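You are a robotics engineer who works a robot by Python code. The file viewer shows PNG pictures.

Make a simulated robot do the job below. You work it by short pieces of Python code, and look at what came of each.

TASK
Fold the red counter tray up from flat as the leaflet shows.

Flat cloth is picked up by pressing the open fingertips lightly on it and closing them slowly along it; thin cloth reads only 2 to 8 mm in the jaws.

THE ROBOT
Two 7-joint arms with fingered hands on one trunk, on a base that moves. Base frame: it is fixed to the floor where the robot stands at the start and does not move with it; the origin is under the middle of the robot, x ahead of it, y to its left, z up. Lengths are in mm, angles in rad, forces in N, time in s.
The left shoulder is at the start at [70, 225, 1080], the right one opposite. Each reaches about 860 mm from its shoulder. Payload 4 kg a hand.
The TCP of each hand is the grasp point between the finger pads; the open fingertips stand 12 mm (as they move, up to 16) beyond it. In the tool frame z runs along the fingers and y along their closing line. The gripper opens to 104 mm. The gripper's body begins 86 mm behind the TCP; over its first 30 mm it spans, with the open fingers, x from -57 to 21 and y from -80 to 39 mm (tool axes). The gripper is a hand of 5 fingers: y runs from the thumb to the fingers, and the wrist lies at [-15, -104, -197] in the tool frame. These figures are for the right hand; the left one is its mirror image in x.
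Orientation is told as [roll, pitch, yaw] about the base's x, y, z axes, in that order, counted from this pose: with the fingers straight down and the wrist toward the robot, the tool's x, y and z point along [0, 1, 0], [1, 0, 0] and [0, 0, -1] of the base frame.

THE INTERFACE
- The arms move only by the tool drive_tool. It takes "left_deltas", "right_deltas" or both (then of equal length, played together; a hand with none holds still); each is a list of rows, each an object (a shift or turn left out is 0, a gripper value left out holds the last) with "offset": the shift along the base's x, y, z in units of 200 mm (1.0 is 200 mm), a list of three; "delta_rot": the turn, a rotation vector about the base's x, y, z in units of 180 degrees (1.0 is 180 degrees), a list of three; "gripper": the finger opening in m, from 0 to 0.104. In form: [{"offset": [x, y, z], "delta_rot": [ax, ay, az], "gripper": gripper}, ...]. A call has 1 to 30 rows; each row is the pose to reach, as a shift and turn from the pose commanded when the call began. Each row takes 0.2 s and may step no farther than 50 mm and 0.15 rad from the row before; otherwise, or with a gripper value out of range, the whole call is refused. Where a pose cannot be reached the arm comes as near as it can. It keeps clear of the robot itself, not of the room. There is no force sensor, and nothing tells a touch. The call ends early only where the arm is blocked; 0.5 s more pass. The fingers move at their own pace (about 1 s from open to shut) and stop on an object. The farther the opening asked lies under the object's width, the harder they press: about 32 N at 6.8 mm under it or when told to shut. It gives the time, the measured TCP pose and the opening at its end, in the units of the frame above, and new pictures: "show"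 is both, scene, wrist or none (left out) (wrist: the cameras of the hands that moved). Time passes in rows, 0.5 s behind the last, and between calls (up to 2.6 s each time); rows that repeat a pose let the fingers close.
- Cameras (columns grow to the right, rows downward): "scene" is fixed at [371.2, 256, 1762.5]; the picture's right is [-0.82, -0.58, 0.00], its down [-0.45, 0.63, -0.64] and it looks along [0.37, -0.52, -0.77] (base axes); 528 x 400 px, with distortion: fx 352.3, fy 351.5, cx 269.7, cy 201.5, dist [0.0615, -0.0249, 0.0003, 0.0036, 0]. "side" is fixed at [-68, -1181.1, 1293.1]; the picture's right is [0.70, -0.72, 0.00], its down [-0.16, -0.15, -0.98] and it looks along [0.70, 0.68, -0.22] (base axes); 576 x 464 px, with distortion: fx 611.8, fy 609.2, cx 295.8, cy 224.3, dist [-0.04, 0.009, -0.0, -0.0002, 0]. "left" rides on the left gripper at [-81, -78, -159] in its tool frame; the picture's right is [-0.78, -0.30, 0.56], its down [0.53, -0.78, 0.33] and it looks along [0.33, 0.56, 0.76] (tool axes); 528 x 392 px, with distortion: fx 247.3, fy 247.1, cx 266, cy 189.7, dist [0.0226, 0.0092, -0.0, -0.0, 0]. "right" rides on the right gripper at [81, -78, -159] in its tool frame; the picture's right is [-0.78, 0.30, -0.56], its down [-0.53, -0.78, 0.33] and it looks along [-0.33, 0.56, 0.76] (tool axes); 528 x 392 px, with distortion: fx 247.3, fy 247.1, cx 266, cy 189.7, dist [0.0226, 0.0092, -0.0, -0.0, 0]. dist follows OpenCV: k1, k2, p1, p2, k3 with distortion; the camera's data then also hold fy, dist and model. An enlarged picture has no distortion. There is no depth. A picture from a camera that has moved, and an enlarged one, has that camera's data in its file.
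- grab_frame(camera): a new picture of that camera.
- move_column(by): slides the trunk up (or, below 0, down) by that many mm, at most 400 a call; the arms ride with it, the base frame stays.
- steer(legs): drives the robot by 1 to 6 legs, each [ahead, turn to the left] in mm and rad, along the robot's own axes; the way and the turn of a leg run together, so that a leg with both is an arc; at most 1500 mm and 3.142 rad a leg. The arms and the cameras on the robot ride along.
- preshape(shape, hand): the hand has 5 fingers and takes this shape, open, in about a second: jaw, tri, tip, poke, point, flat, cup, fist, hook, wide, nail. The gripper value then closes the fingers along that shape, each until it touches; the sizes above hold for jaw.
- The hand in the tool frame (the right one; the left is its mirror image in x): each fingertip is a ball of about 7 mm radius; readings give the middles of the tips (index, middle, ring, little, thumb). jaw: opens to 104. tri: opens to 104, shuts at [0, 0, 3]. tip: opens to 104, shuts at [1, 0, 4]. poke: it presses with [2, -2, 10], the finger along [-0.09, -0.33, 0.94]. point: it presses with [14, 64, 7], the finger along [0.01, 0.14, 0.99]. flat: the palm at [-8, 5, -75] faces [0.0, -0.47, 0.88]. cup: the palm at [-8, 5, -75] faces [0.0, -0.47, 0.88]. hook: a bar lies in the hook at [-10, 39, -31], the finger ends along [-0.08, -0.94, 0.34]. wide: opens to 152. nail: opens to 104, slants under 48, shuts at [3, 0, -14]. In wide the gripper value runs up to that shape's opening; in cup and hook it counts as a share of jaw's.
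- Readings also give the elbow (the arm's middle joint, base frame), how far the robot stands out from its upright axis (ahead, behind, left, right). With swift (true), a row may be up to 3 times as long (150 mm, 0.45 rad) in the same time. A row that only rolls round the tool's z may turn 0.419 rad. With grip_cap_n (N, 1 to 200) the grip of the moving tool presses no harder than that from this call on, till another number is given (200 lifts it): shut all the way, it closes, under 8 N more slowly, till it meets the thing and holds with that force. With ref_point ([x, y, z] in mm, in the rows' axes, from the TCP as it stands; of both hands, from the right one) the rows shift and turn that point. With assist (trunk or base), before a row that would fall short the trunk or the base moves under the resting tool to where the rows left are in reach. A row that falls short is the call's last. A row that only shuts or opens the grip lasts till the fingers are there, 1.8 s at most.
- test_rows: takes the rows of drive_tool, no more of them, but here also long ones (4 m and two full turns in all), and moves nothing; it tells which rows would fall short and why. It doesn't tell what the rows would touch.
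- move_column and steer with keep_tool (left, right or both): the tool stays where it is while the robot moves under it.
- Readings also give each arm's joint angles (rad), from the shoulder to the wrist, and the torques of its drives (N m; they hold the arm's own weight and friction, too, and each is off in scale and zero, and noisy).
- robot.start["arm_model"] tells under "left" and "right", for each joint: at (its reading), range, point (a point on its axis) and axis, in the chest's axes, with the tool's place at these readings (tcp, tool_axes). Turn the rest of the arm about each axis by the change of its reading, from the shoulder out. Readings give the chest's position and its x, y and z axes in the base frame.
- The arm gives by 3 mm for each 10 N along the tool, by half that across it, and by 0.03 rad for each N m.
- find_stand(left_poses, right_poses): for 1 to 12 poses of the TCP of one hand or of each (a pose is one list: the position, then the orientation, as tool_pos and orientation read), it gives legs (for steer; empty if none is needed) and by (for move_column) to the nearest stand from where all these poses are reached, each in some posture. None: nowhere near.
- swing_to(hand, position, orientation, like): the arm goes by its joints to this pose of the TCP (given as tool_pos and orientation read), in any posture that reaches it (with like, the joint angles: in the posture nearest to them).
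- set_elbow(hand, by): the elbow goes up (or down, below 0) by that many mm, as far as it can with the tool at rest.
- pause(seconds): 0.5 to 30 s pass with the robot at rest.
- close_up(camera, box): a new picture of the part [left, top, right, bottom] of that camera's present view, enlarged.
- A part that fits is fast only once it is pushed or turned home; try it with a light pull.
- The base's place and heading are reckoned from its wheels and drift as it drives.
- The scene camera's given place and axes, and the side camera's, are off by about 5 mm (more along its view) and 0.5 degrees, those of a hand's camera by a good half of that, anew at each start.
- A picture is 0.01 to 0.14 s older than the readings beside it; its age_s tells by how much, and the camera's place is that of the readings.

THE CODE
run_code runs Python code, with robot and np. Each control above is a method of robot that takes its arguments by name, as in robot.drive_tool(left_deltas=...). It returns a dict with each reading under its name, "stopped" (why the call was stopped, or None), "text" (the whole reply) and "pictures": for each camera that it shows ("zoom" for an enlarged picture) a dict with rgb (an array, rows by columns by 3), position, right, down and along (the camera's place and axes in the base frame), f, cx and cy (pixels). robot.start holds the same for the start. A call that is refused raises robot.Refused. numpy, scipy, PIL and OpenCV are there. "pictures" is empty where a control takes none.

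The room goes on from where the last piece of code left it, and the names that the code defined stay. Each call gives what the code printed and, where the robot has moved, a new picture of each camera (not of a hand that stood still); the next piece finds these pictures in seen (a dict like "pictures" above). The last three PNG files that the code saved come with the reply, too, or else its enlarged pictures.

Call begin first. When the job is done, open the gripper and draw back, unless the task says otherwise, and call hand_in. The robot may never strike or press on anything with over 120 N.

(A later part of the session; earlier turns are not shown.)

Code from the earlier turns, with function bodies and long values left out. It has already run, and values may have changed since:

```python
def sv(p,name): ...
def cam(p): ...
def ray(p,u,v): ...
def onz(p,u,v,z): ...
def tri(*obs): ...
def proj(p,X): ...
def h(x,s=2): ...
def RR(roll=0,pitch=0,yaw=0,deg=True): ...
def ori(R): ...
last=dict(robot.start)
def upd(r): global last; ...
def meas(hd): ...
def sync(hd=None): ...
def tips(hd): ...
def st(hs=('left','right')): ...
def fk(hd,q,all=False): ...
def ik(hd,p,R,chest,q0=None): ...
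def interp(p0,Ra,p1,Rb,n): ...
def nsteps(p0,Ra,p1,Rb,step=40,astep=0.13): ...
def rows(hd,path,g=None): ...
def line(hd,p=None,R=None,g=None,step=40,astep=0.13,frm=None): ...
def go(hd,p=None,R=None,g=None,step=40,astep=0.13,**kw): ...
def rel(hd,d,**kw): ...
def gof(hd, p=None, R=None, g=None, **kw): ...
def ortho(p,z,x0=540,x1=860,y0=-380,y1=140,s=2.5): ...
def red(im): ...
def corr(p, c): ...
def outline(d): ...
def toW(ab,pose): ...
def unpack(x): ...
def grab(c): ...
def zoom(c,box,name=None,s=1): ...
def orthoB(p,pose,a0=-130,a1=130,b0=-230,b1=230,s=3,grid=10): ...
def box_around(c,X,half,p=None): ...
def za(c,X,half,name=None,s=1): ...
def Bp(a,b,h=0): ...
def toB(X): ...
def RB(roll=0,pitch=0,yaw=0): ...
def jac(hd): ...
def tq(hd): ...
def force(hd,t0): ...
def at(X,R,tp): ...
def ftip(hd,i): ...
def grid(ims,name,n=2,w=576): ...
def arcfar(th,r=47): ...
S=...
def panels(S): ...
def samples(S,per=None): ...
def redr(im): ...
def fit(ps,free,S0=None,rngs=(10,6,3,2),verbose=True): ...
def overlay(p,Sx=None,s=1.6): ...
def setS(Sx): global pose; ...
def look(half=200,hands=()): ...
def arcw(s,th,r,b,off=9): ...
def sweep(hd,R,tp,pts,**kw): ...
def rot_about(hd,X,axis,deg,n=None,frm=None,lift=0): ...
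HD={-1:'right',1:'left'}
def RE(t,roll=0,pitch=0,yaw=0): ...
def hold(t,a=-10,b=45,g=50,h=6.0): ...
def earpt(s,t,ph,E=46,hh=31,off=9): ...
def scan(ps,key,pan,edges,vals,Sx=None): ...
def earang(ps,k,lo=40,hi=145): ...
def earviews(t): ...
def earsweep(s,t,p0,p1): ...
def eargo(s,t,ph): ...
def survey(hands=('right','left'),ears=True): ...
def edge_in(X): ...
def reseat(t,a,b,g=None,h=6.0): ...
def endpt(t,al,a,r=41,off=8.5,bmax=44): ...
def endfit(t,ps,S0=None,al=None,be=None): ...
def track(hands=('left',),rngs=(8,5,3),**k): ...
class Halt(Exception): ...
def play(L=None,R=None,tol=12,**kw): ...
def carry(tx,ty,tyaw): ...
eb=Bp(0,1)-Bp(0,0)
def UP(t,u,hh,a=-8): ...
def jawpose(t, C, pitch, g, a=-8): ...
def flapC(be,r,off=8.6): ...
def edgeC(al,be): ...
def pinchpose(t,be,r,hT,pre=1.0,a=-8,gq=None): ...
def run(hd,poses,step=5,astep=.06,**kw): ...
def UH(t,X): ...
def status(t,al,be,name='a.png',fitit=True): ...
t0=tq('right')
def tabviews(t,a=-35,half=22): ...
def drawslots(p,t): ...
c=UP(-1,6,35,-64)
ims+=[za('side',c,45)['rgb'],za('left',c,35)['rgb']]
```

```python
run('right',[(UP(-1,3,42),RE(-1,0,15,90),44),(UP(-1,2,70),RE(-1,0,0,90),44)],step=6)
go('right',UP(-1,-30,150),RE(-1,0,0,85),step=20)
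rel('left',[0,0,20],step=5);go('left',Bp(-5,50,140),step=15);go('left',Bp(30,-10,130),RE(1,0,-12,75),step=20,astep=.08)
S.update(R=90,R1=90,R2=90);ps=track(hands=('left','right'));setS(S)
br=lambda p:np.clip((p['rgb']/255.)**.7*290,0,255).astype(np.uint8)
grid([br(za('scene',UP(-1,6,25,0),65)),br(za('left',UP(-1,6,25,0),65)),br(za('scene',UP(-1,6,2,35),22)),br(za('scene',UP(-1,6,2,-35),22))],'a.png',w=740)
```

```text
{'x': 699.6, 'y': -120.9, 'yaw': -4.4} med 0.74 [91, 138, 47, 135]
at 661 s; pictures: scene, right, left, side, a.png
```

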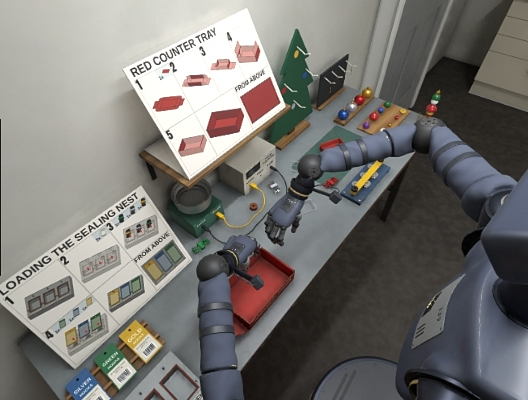

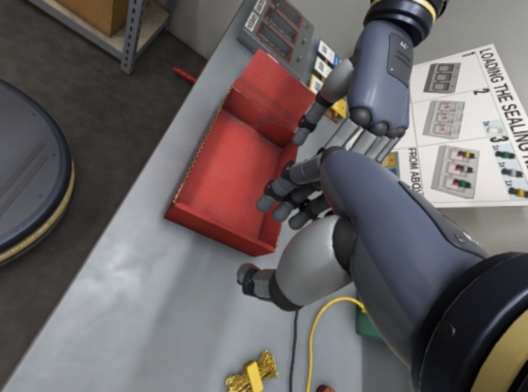

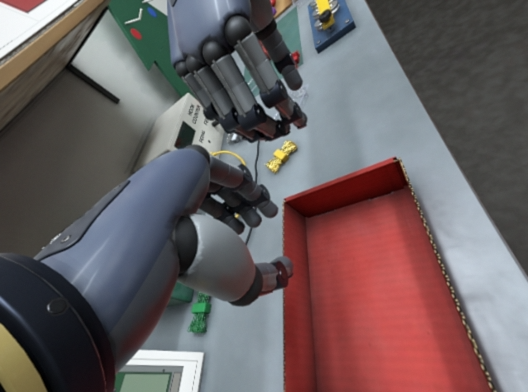

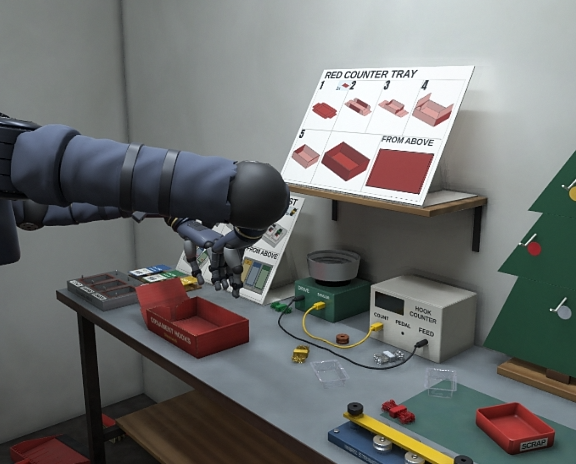

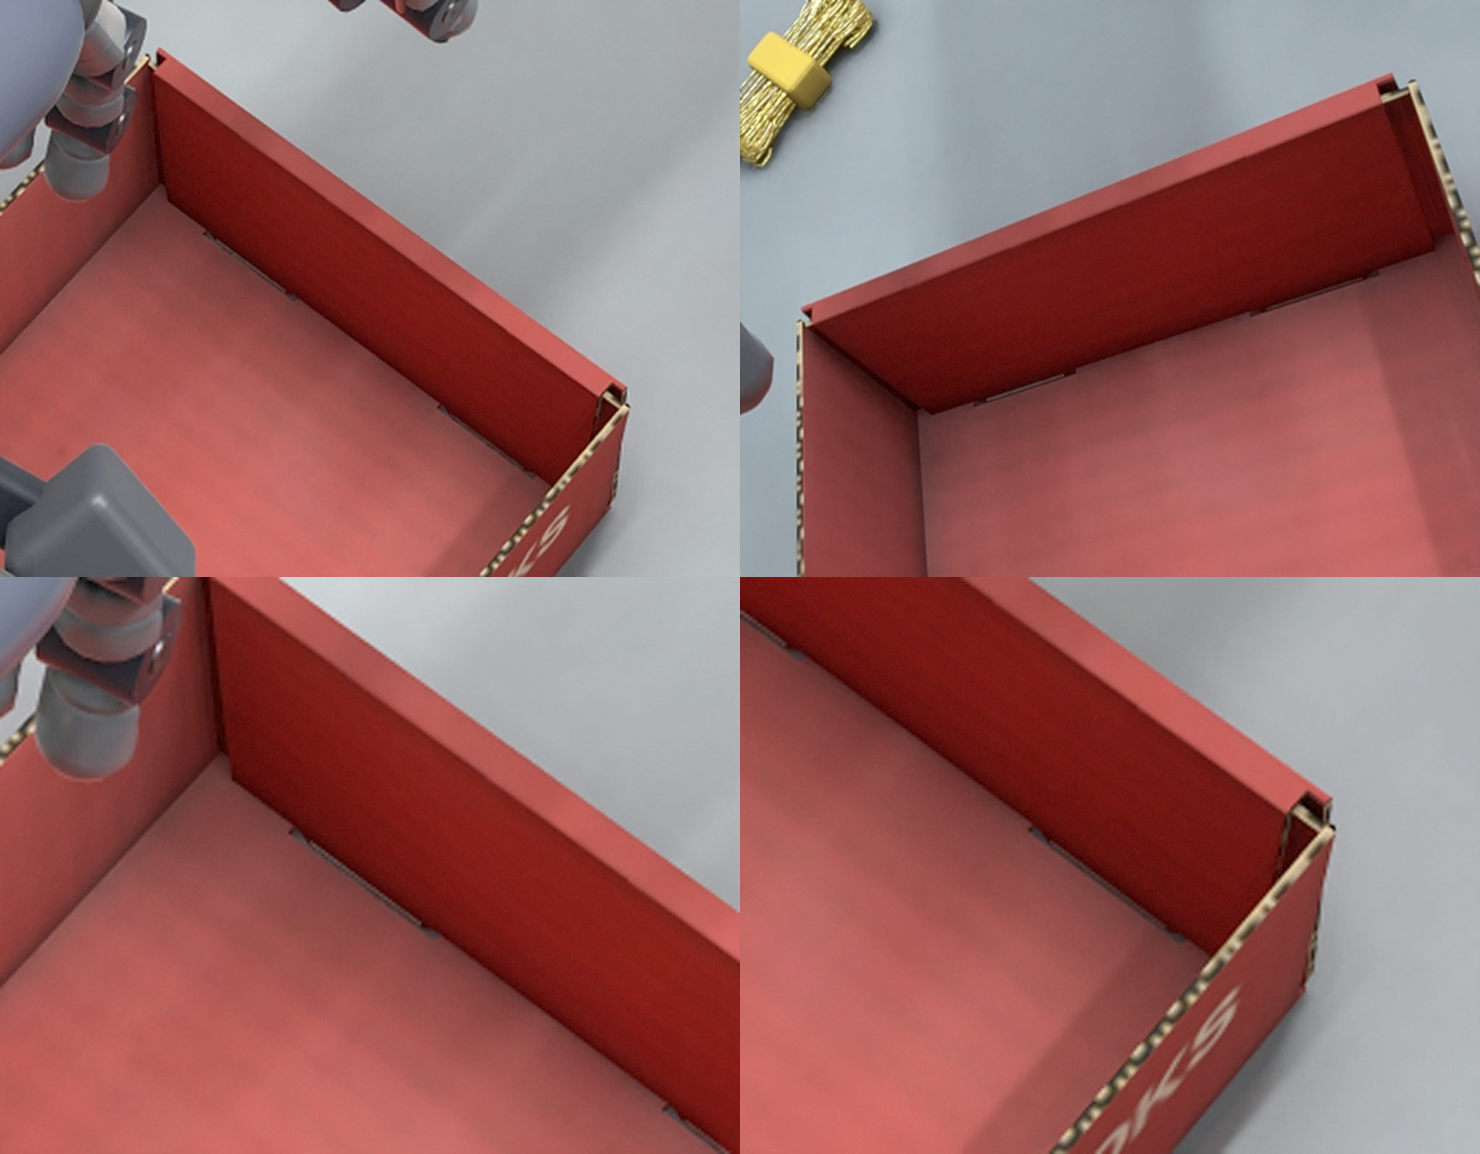

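```python
go('left',Bp(0,100,160),RE(1,0,-15,85),step=20,astep=.08)
P0=jawpose(1,edgeC(50,2)+[-14,60],-30,60);go('left',P0[0],P0[1],g=60,step=20,astep=.08)
go('right',Bp(-5,-53,130),RE(-1,0,0,90),g=32,step=20,astep=.08);hold(-1,a=-5,b=53,g=32,h=5)
ps=track(hands=('left','right'));setS(S);ea=Bp(1,0)-Bp(0,0);eb=Bp(0,1)-Bp(0,0)
tp=[jawpose(1,edgeC(48,0),-30,60),jawpose(1,flapC(16,40),-30,60),jawpose(1,flapC(60,39),-30,60)]+[pinchpose(1,be,r_,hT)[0] for be,r_,hT in[(85,38,33),(115,36,35),(145,33.5,37),(170,31,38.5),(176,30,38.5)]]
print(robot.test_rows(left_deltas=rows('left',tp))['text'],last['left_elbow'])
upd(robot.set_elbow(hand='left',by=80));sync('left');print(last['left_elbow'])
P=jawpose(1,edgeC(48,0)+[-14,0],-30,60);gof('left',P[0],P[1],step=10);t0=tq('left')
run('left',[jawpose(1,edgeC(al,be),-30,60) for al,be in[(48,0),(54,4),(60,8),(68,11),(75,14)]]+[jawpose(1,flapC(be,40),-30,60) for be in(16,24,32)])
Sx,ps=status(1,(75,98),(10,60))
```

```text
hold [ -4.4 -51.   11.4] [-0.9 -2.  13.9]
{'x': 699.7, 'y': -120.6, 'yaw': -4.4} med 0.69 [121, 126, 113, 123]
every row is in reach
left fingertips at the last pose, as now bent (base frame): [[692.0, -47.0, 750.0], [709.0, -48.0, 750.0], [724.0, -52.0, 754.0], [739.0, -62.0, 762.0], [703.0, 14.0, 793.0]] [434.6, 304.5, 1015.8]
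[454.9, 332.6, 1094.2]
tips(u,h) [ 16.1  97.6  16.3  96.9  13.9 100.4  10.  112.1 -50.1  61.2] open 59.2 F [ 1.4  2.4 -1.9]
end L wall 92.0 flap 30.0
at 682 s; pictures: scene, right, left, side, a.png
```

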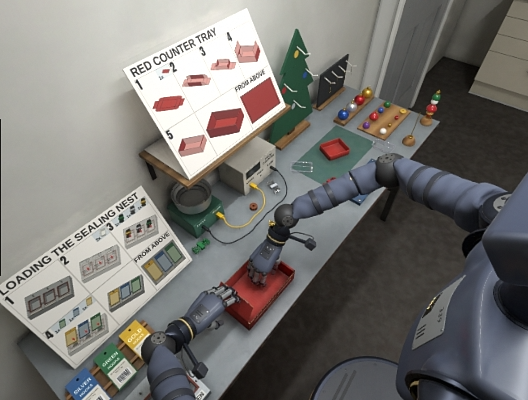

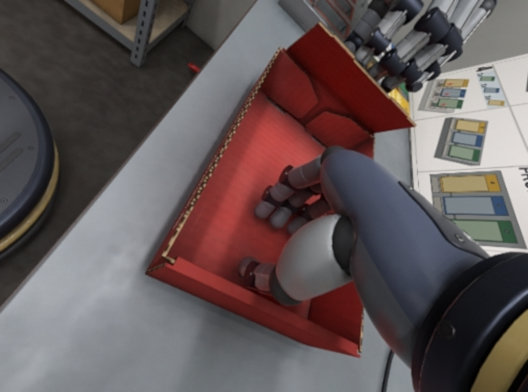

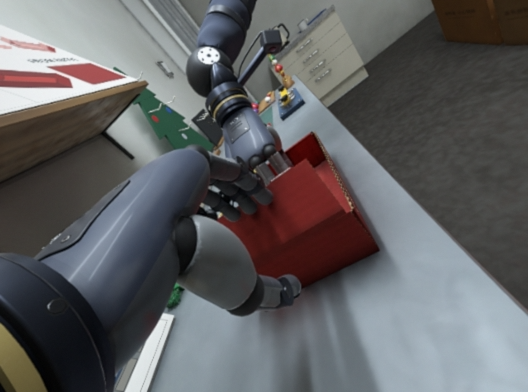

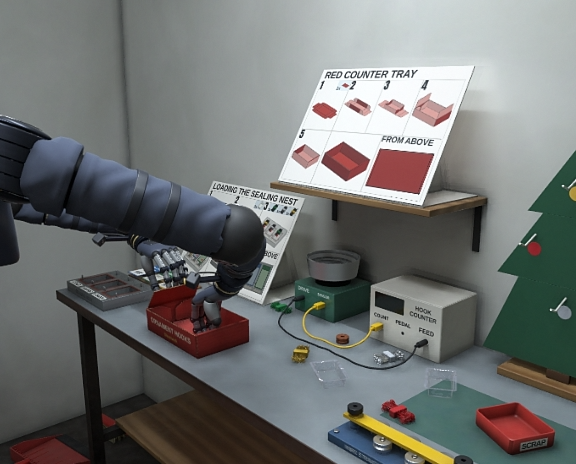

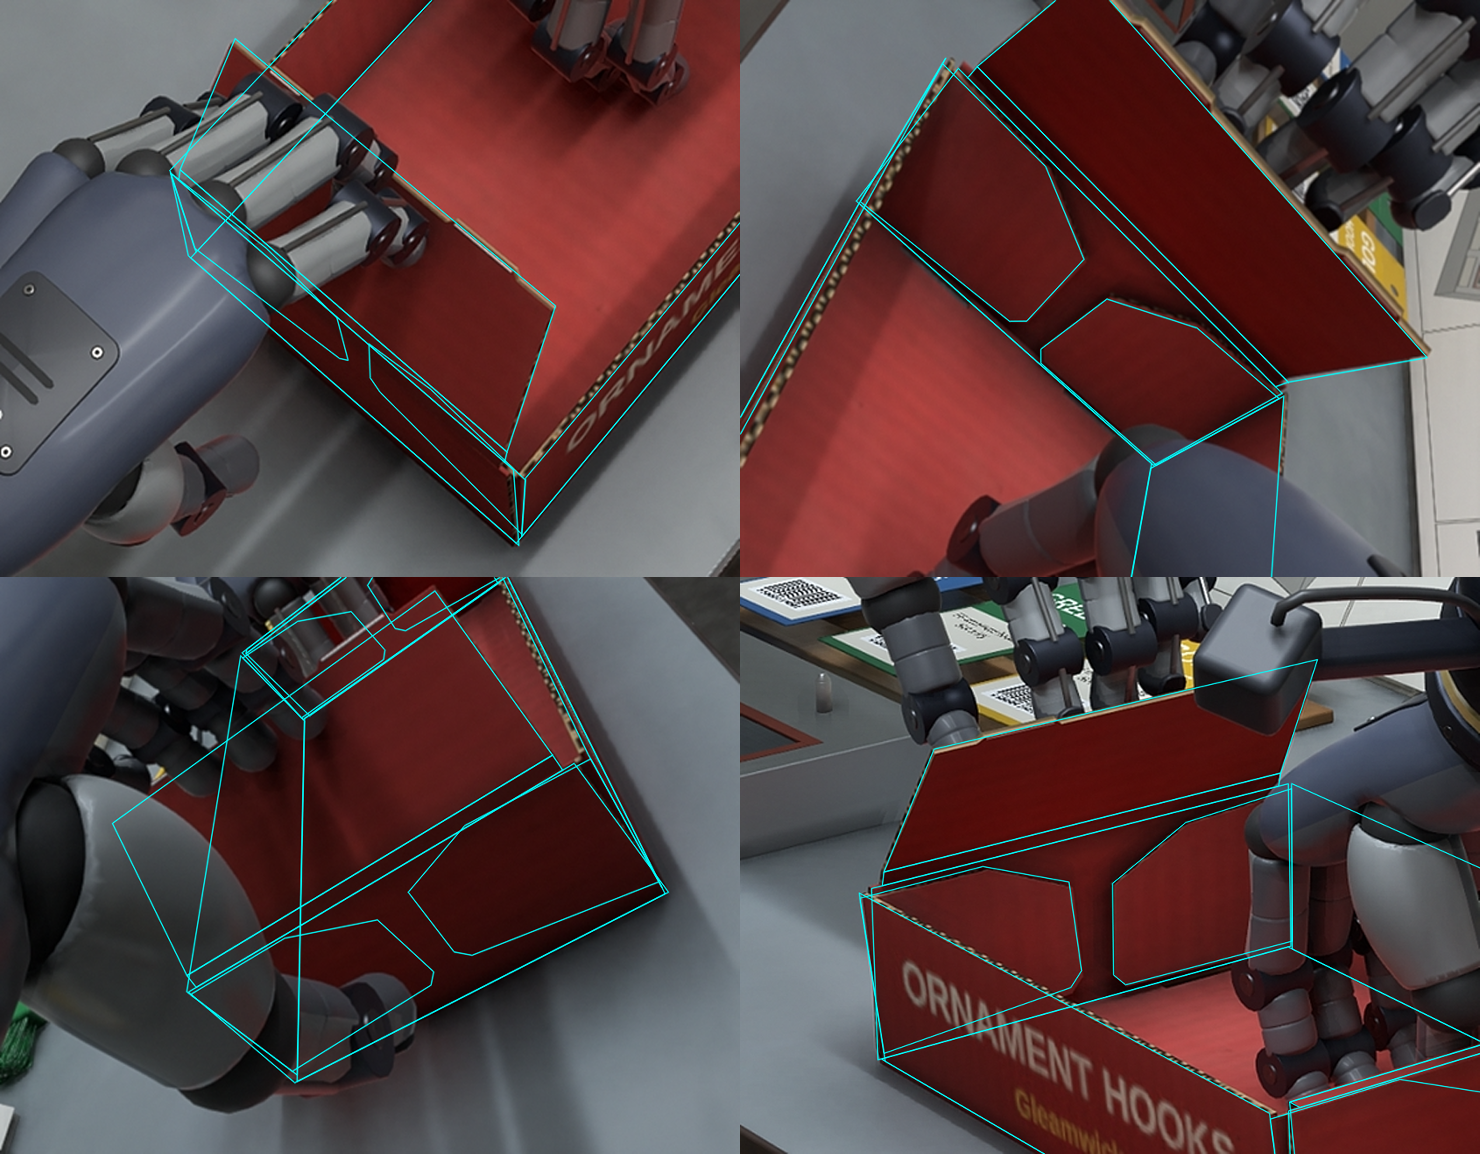

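```python
run('left',[jawpose(1,flapC(be,r_),pi,g) for be,r_,pi,g in[(42,38.5,-30,60),(52,38,-31,60),(62,37.5,-32,60),(72,37,-33,60),(82,37,-33,60)]])
print(UH(1,tips('left')).ravel())
run('left',[jawpose(1,flapC(be,37)+[1,0],pi,g) for be,pi,g in[(83,-34,56),(84,-35,52),(85,-36,48)]],step=3)
seq=[(88,38,33.5,44),(94,37.5,34,44),(100,37,34,40),(108,36.5,34.5,36),(115,36,35,36),(122,35.5,35.5,32),(130,35,36,29)]
run('left',[pinchpose(1,be,r_,hT,pre=1,gq=g)[0] for be,r_,hT,g in seq],step=3,astep=.05)
Sx,ps=status(1,(80,105),(105,150),fitit=False)
```

```text
[ 41.9  72.8  41.2  72.9  38.2  75.2  33.5  86.8 -23.1  32.3]
tips(u,h) [35.4 41.  36.9 40.8 32.8 44.1 33.9 55.8 -3.  40.2] open 26.8 F [-4.   7.   3.2]
at 690 s; pictures: scene, left, side, a.png
```

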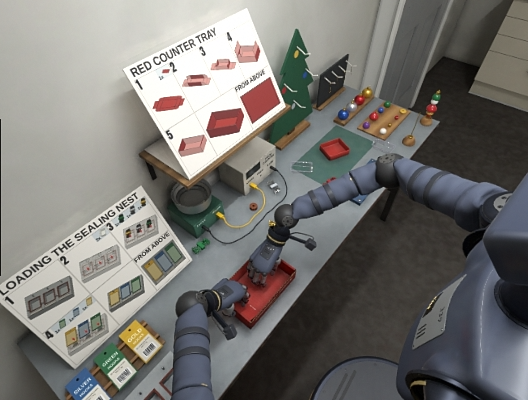

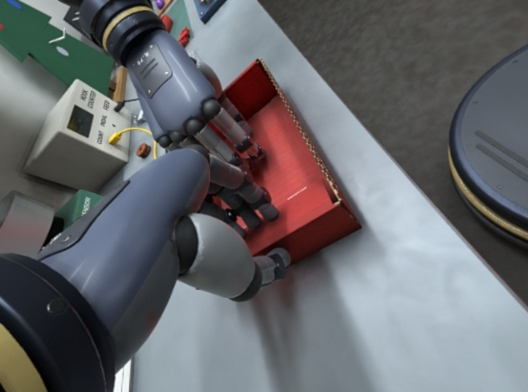

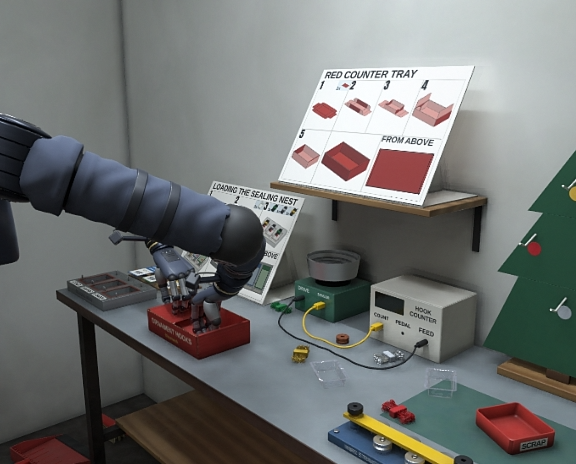

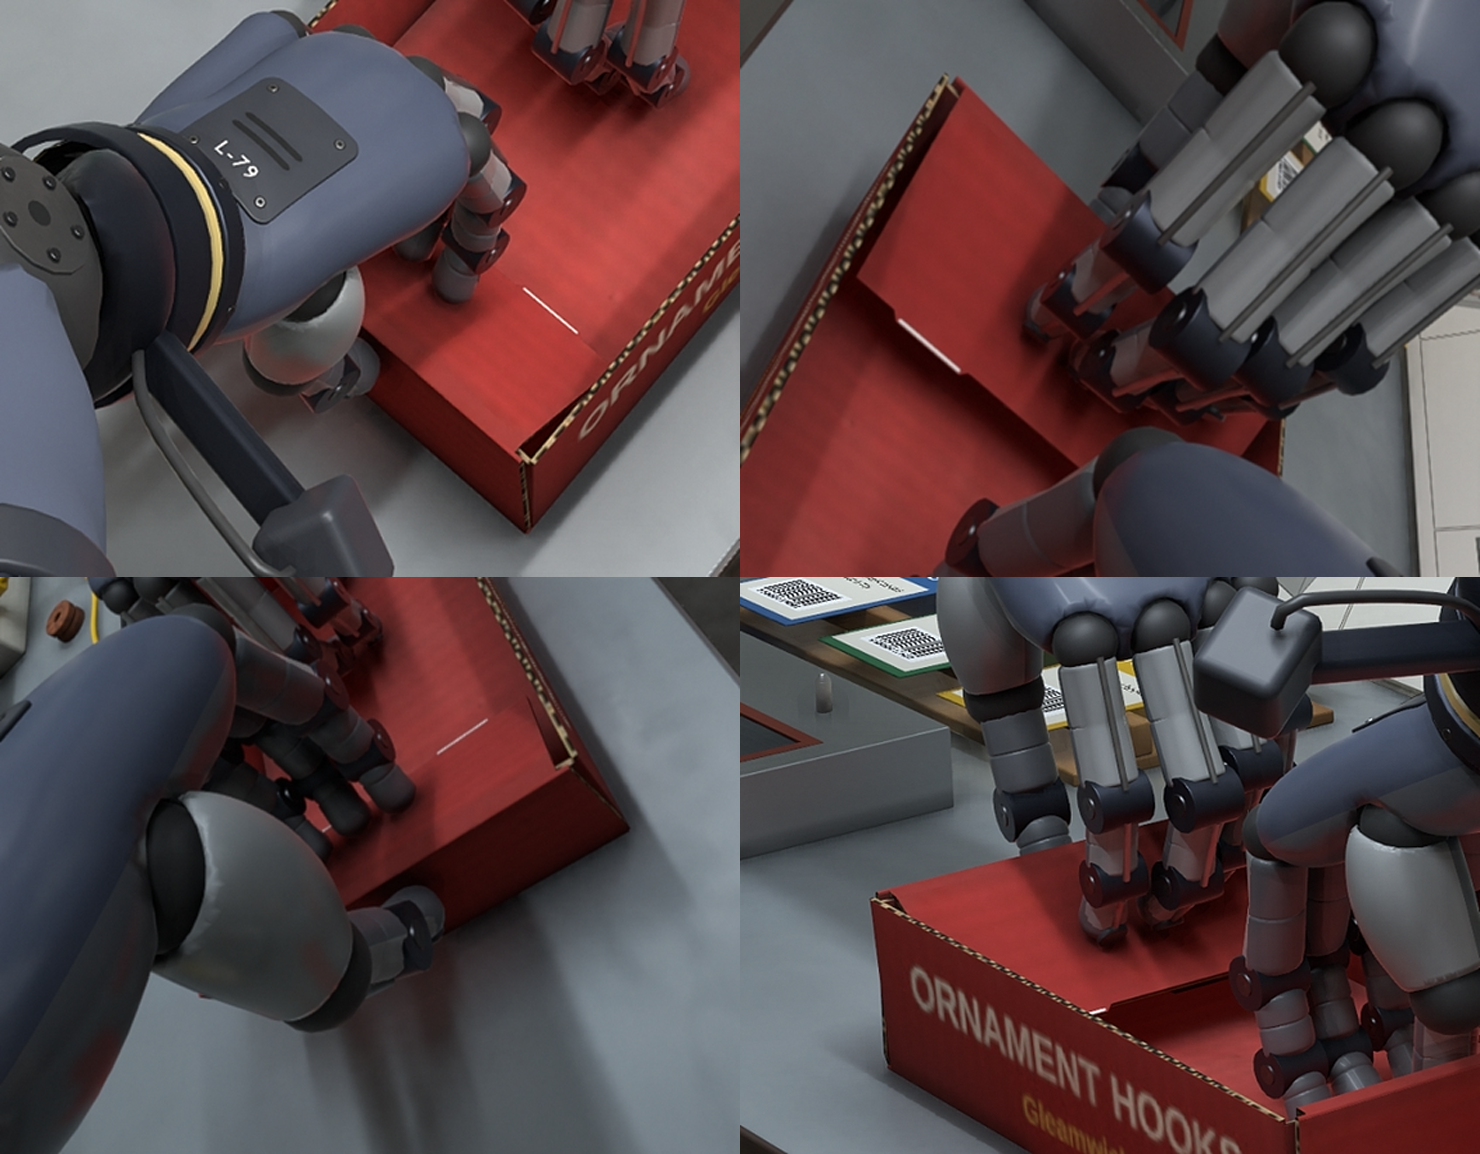

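```python
S.update(L=91,L1=65,L2=65);ps=track(hands=('left','right'),rngs=(6,3,2));setS(S)
def up(P,dz): return (P[0]+[0,0,dz],P[1],P[2])
seq=[(137,34.5,36.5,29,0),(142,34,37,25,0),(148,33,37,25,0),(153,32.5,37.5,21.5,1),(158,32,38,21.5,2),(162,31.5,38,18,3)]
run('left',[up(pinchpose(1,be,r_,hT,pre=1,gq=g)[0],dz) for be,r_,hT,g,dz in seq],step=3,astep=.05,grip_cap_n=14)
print(UH(1,tips('left')).ravel(),last['left_opening'],force('left',t0))
def tv(t): return [drawslots(za(HD[-t],UP(t,8,2,-35),22),t),br(za('side',UP(t,6,35,-30),60))]
ims=tv(1)
seq=[(166,31.3,38.2,18,3.5),(170,31,38.5,14.5,4.5)]
run('left',[up(pinchpose(1,be,r_,hT,pre=1,gq=g)[0],dz) for be,r_,hT,g,dz in seq],step=3,astep=.05)
print(UH(1,tips('left')).ravel(),last['left_opening'],force('left',t0))
ims+=tv(1);grid(ims,'a.png',w=700)
```

```text
{'x': 698.5, 'y': -126.2, 'yaw': -4.7} med 0.58 [89, 131, 78, 122]
[21.9 29.6 22.2 29.  20.7 34.  26.6 44.9 -5.4 42.3] 17.9 [-6.   8.5  2.7]
[20.4 30.5 21.6 29.7 19.3 36.3 27.1 45.4 -7.5 46.2] 14.3 [-7.7  5.1  4.3]
at 694 s; pictures: scene, left, side, a.png
```

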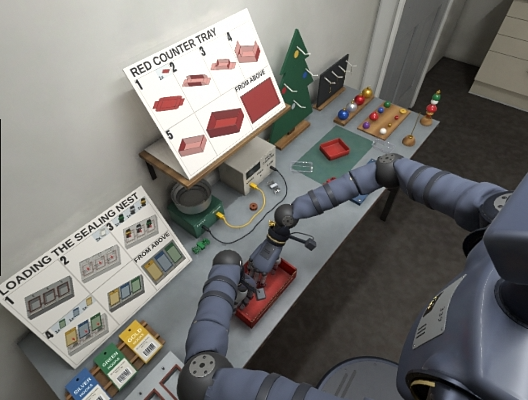

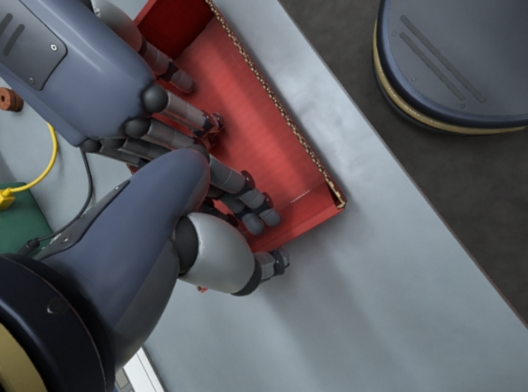

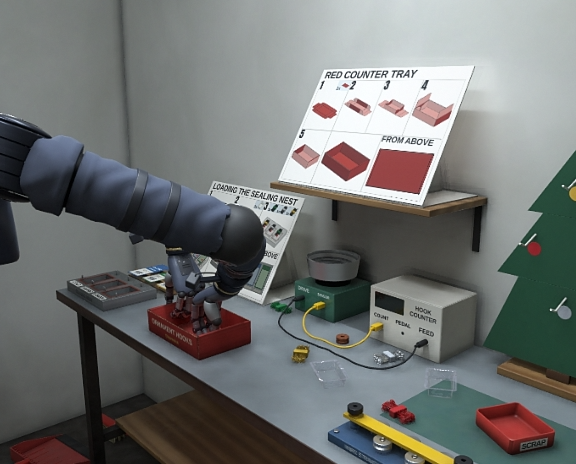

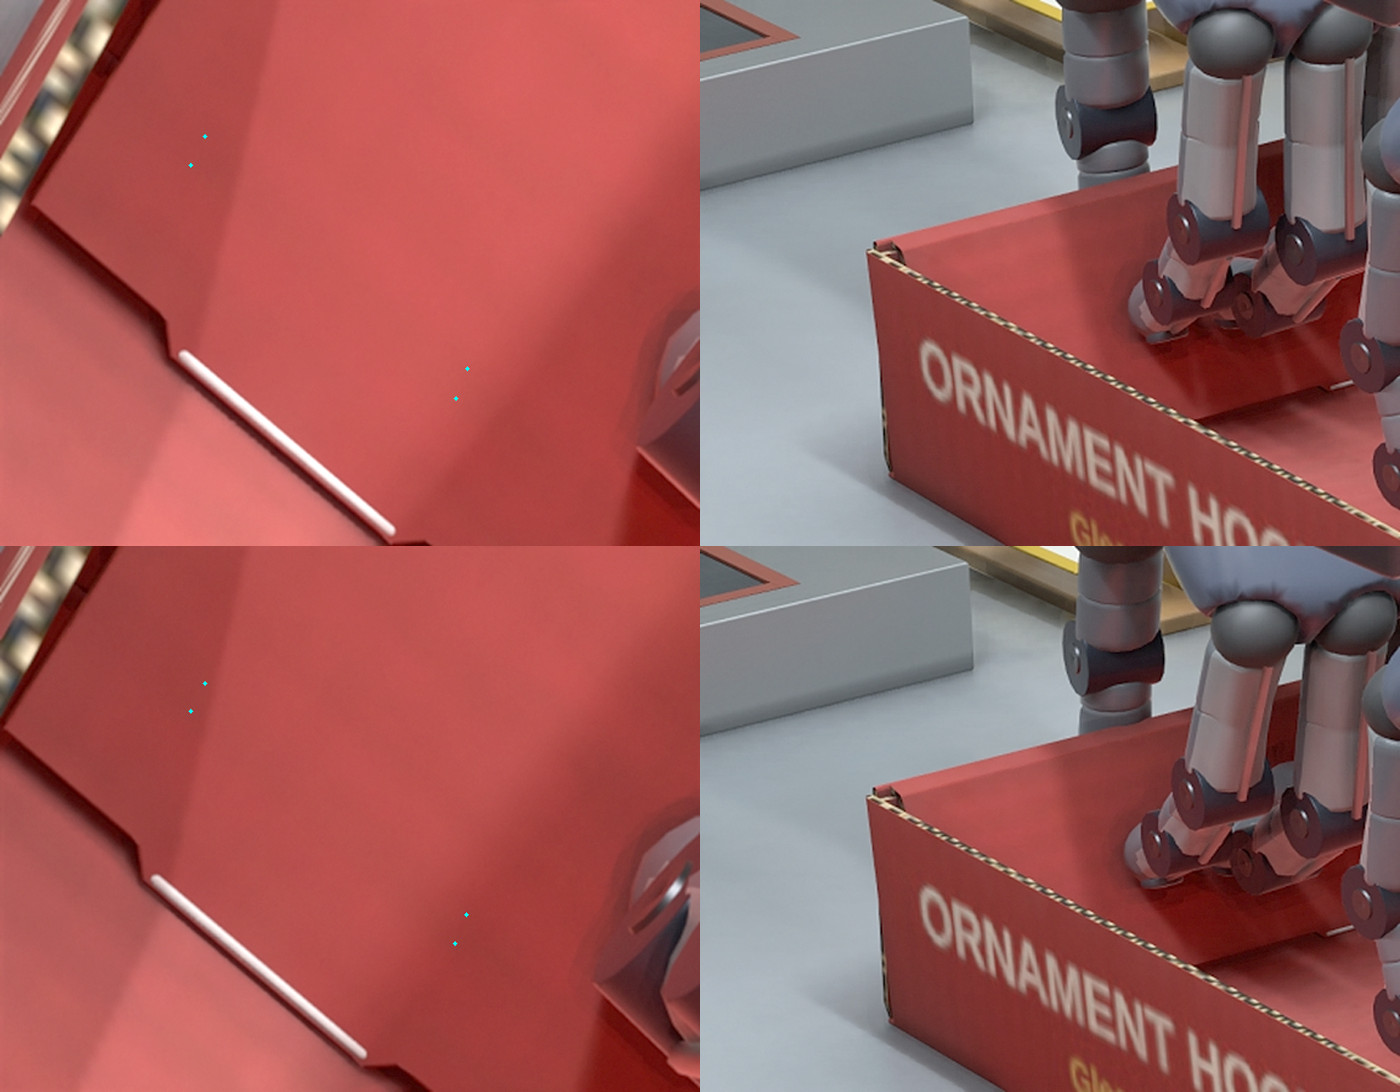

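```python
ims=[]
rel('left',[0,0,3],g=5);go('left')
print(UH(1,tips('left')).ravel(),last['left_opening'],force('left',t0));ims+=tv(1)
rel('left',np.array([0,0,2])+1.0*eb,g=0,grip_cap_n=20);go('left')
print(UH(1,tips('left')).ravel(),last['left_opening'],force('left',t0));ims+=tv(1)
grid(ims,'a.png',w=700)
```

```text
[19.7 32.1 21.3 31.1 19.6 37.2 25.9 47.  -5.4 46.4] 14.1 [-5.2  4.6  0.5]
[20.1 34.7 20.8 33.5 18.3 40.  26.1 49.6 -3.9 47.8] 12.0 [-5.9  3.5  0.5]
at 697 s; pictures: scene, right, left, side, a.png
```

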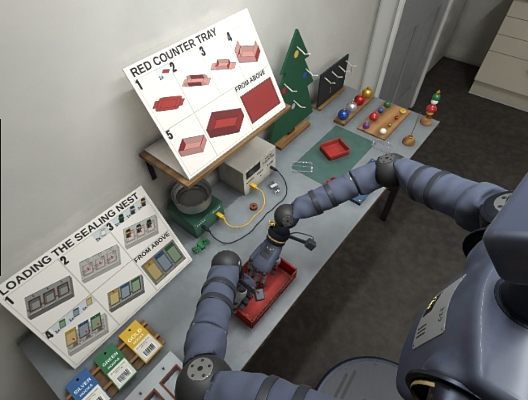

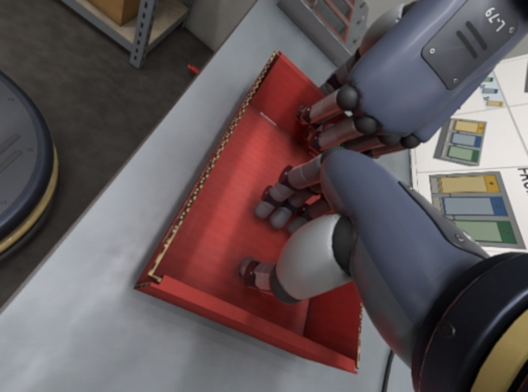

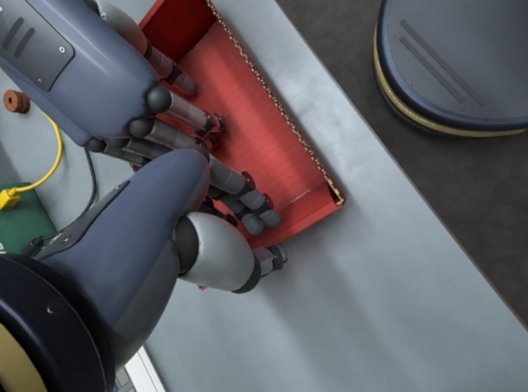

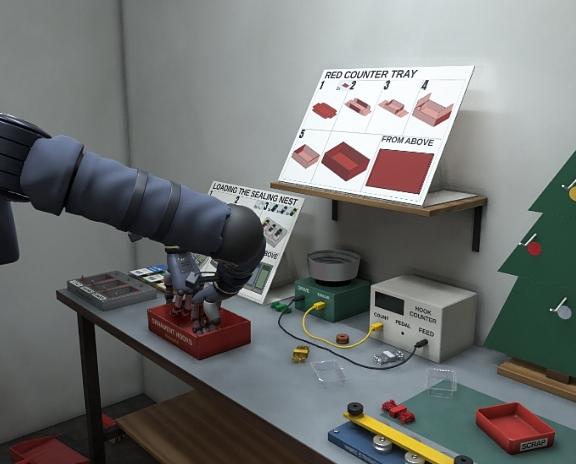

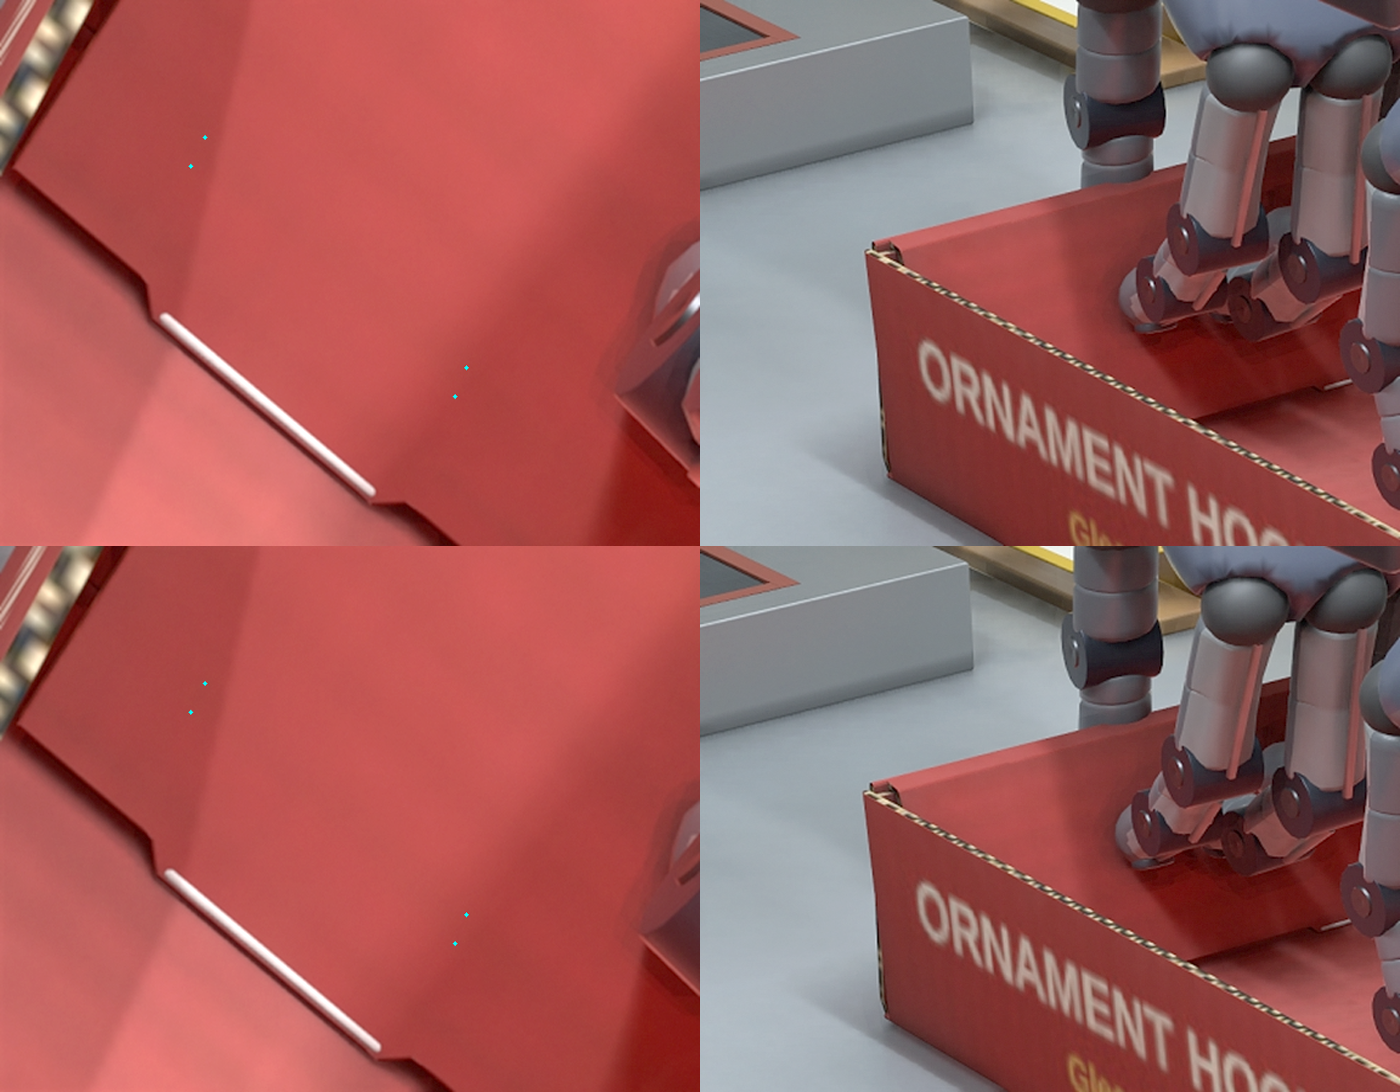

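```python
ims=[]
run('left',[pinchpose(1,155,r_,hT,pre=1,gq=g)[0] for r_,hT,g in[(27,45,19),(31,41,22),(35,38,25.5),(37,36.5,25.5)]],step=3,astep=.05,grip_cap_n=14)
print(UH(1,tips('left')).ravel(),last['left_opening'],force('left',t0))
run('left',[pinchpose(1,be,r_,hT,pre=1,gq=g)[0] for be,r_,hT,g in[(160,36,36.5,21),(165,35,37,17),(168,34,37.5,13)]],step=3,astep=.05)
print(UH(1,tips('left')).ravel(),last['left_opening'],force('left',t0));ims+=tv(1)
rel('left',[0,0,3],g=5);go('left')
print(UH(1,tips('left')).ravel(),last['left_opening'],force('left',t0));ims+=tv(1)
grid(ims,'a.png',w=700)
```

```text
[30.8 23.9 31.2 22.2 32.2 27.  38.3 38.1 -6.9 39. ] 25.5 [-6.2  8.1  4.3]
[23.5 23.5 24.  22.7 22.8 26.6 30.7 36.7 -4.3 37.4] 20.3 [-6.2  4.7  5.9]
[23.  26.1 23.2 25.1 21.6 29.  29.5 39.1 -3.6 41.3] 19.7 [-5.2  4.6  1.2]
at 701 s; pictures: scene, left, side, a.png
```

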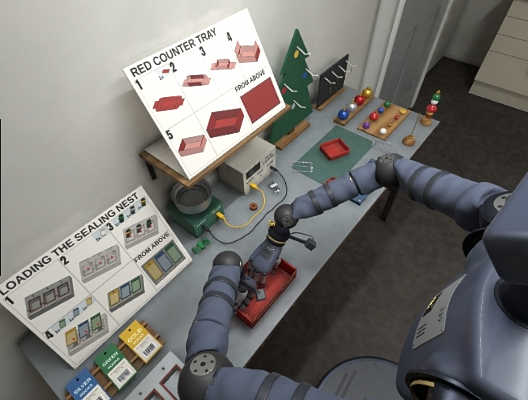

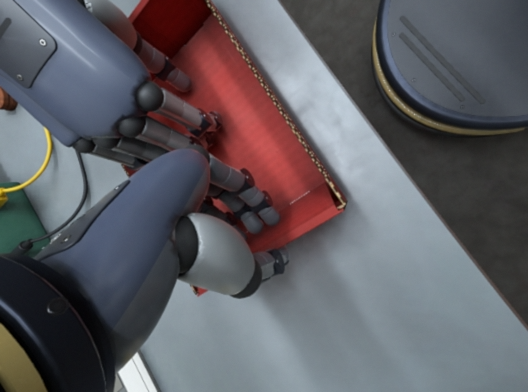

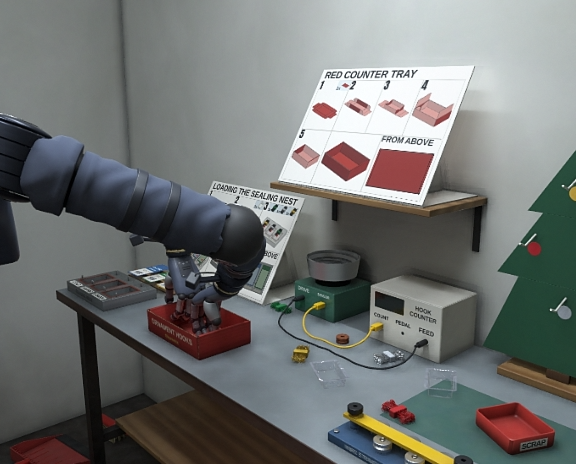

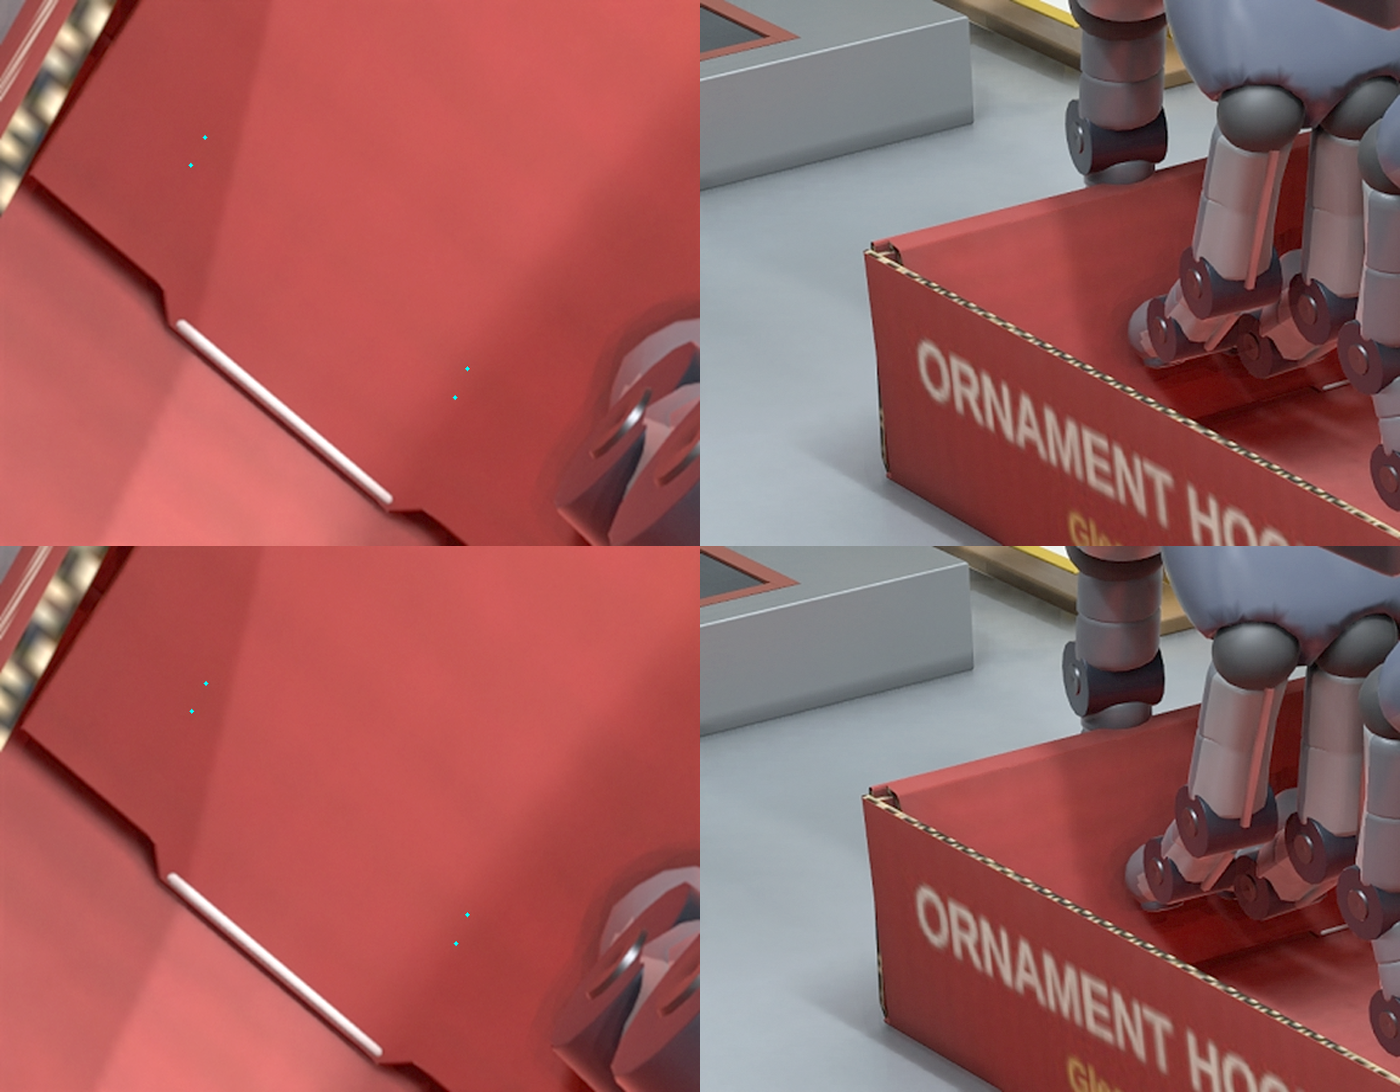

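```python
ims=[]
rel('left',np.array([0,0,2])+1.0*eb,g=0,grip_cap_n=20);go('left')
print(UH(1,tips('left')).ravel(),last['left_opening'],force('left',t0));ims+=tv(1)
if UH(1,tips('left'))[0,0]>18:
    rel('left',np.array([0,0,2])+1.0*eb);go('left')
    print(UH(1,tips('left')).ravel(),last['left_opening'],force('left',t0));ims+=tv(1)
grid(ims,'a.png',w=700)
```

```text
[12.6 29.8 13.4 28.4 14.7 32.3 20.  41.5 -3.6 39.7] 12.7 [-5.4 10.9 -0.3]
at 702 s; pictures: scene, right, left, side, a.png
```

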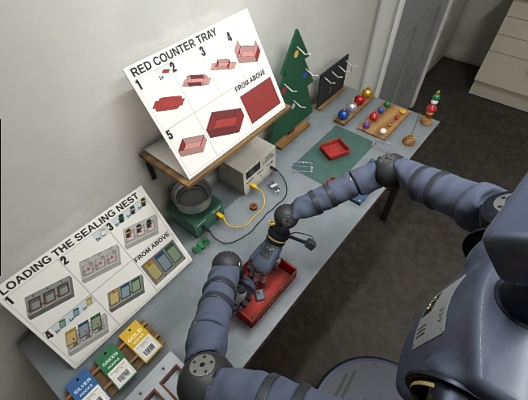

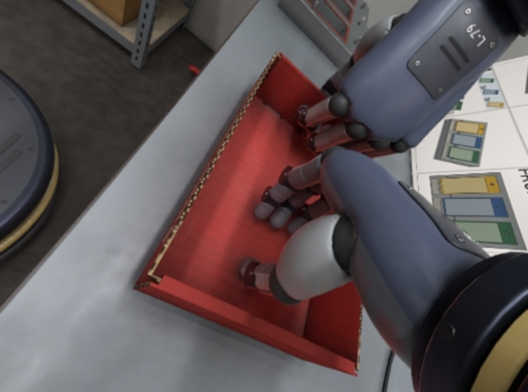

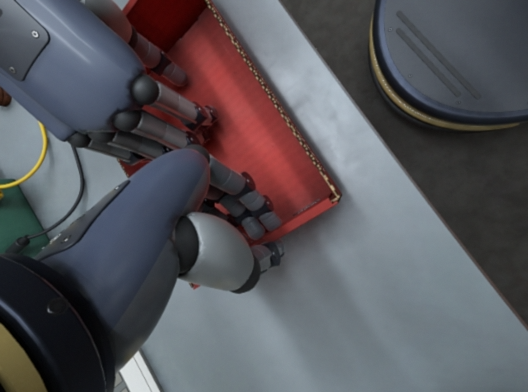

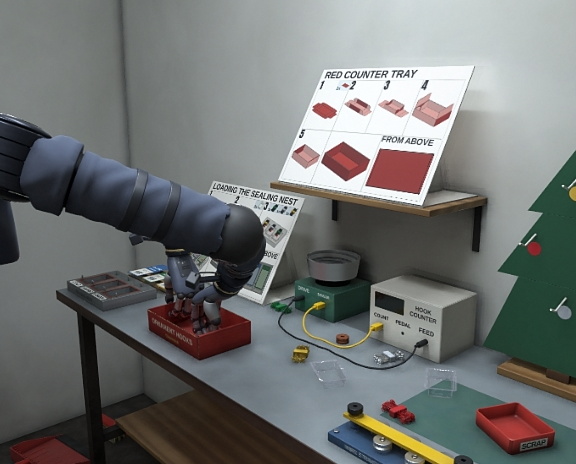

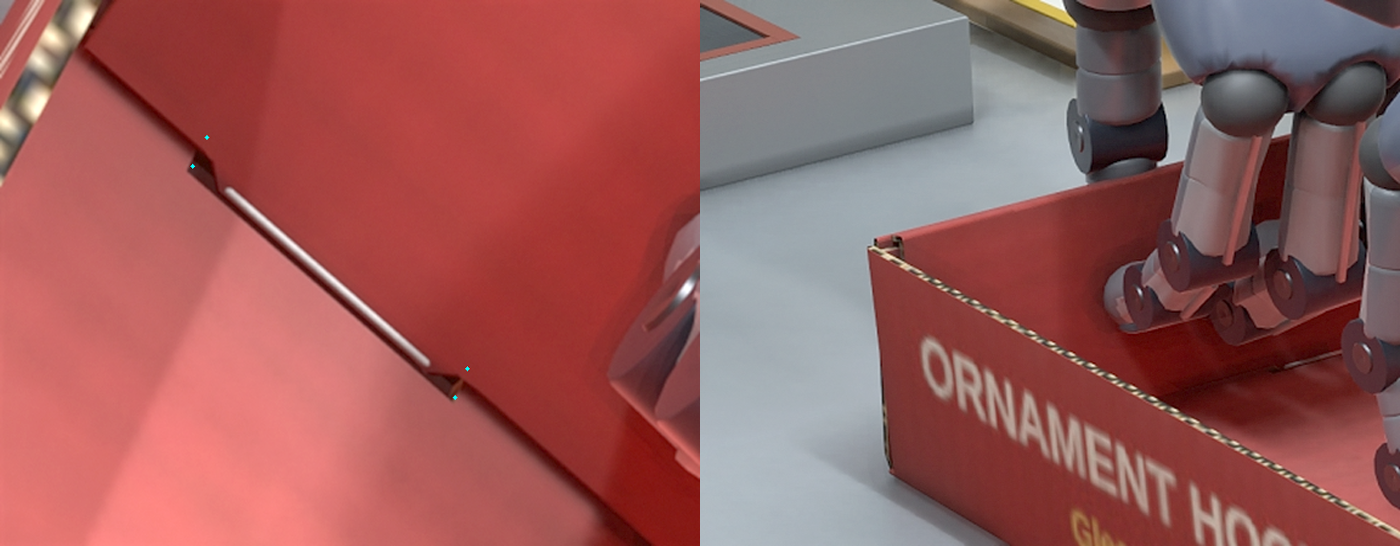

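```python
ims=[]
rel('left',[0,0,-5],step=2);go('left');print(UH(1,tips('left')).ravel(),last['left_opening'],force('left',t0));ims+=tv(1)
rel('left',[0,0,2],g=16,grip_cap_n=200);go('left',g=22);ims+=tv(1)
go('left',g=36);print(UH(1,tips('left')).ravel(),last['left_opening'],force('left',t0));ims+=tv(1)
grid(ims,'a.png',w=700)
```

```text
[11.2 29.4 12.7 27.5 14.3 31.1 18.9 40.9 -4.2 37.8] 11.6 [-5.6 11.   7. ]
[ 26.6  19.3  27.6  18.5  28.9  21.7  37.2  31.3 -16.1  45.4] 35.3 [-6.1  7.2  2.5]
at 706 s; pictures: scene, right, left, side, a.png
```

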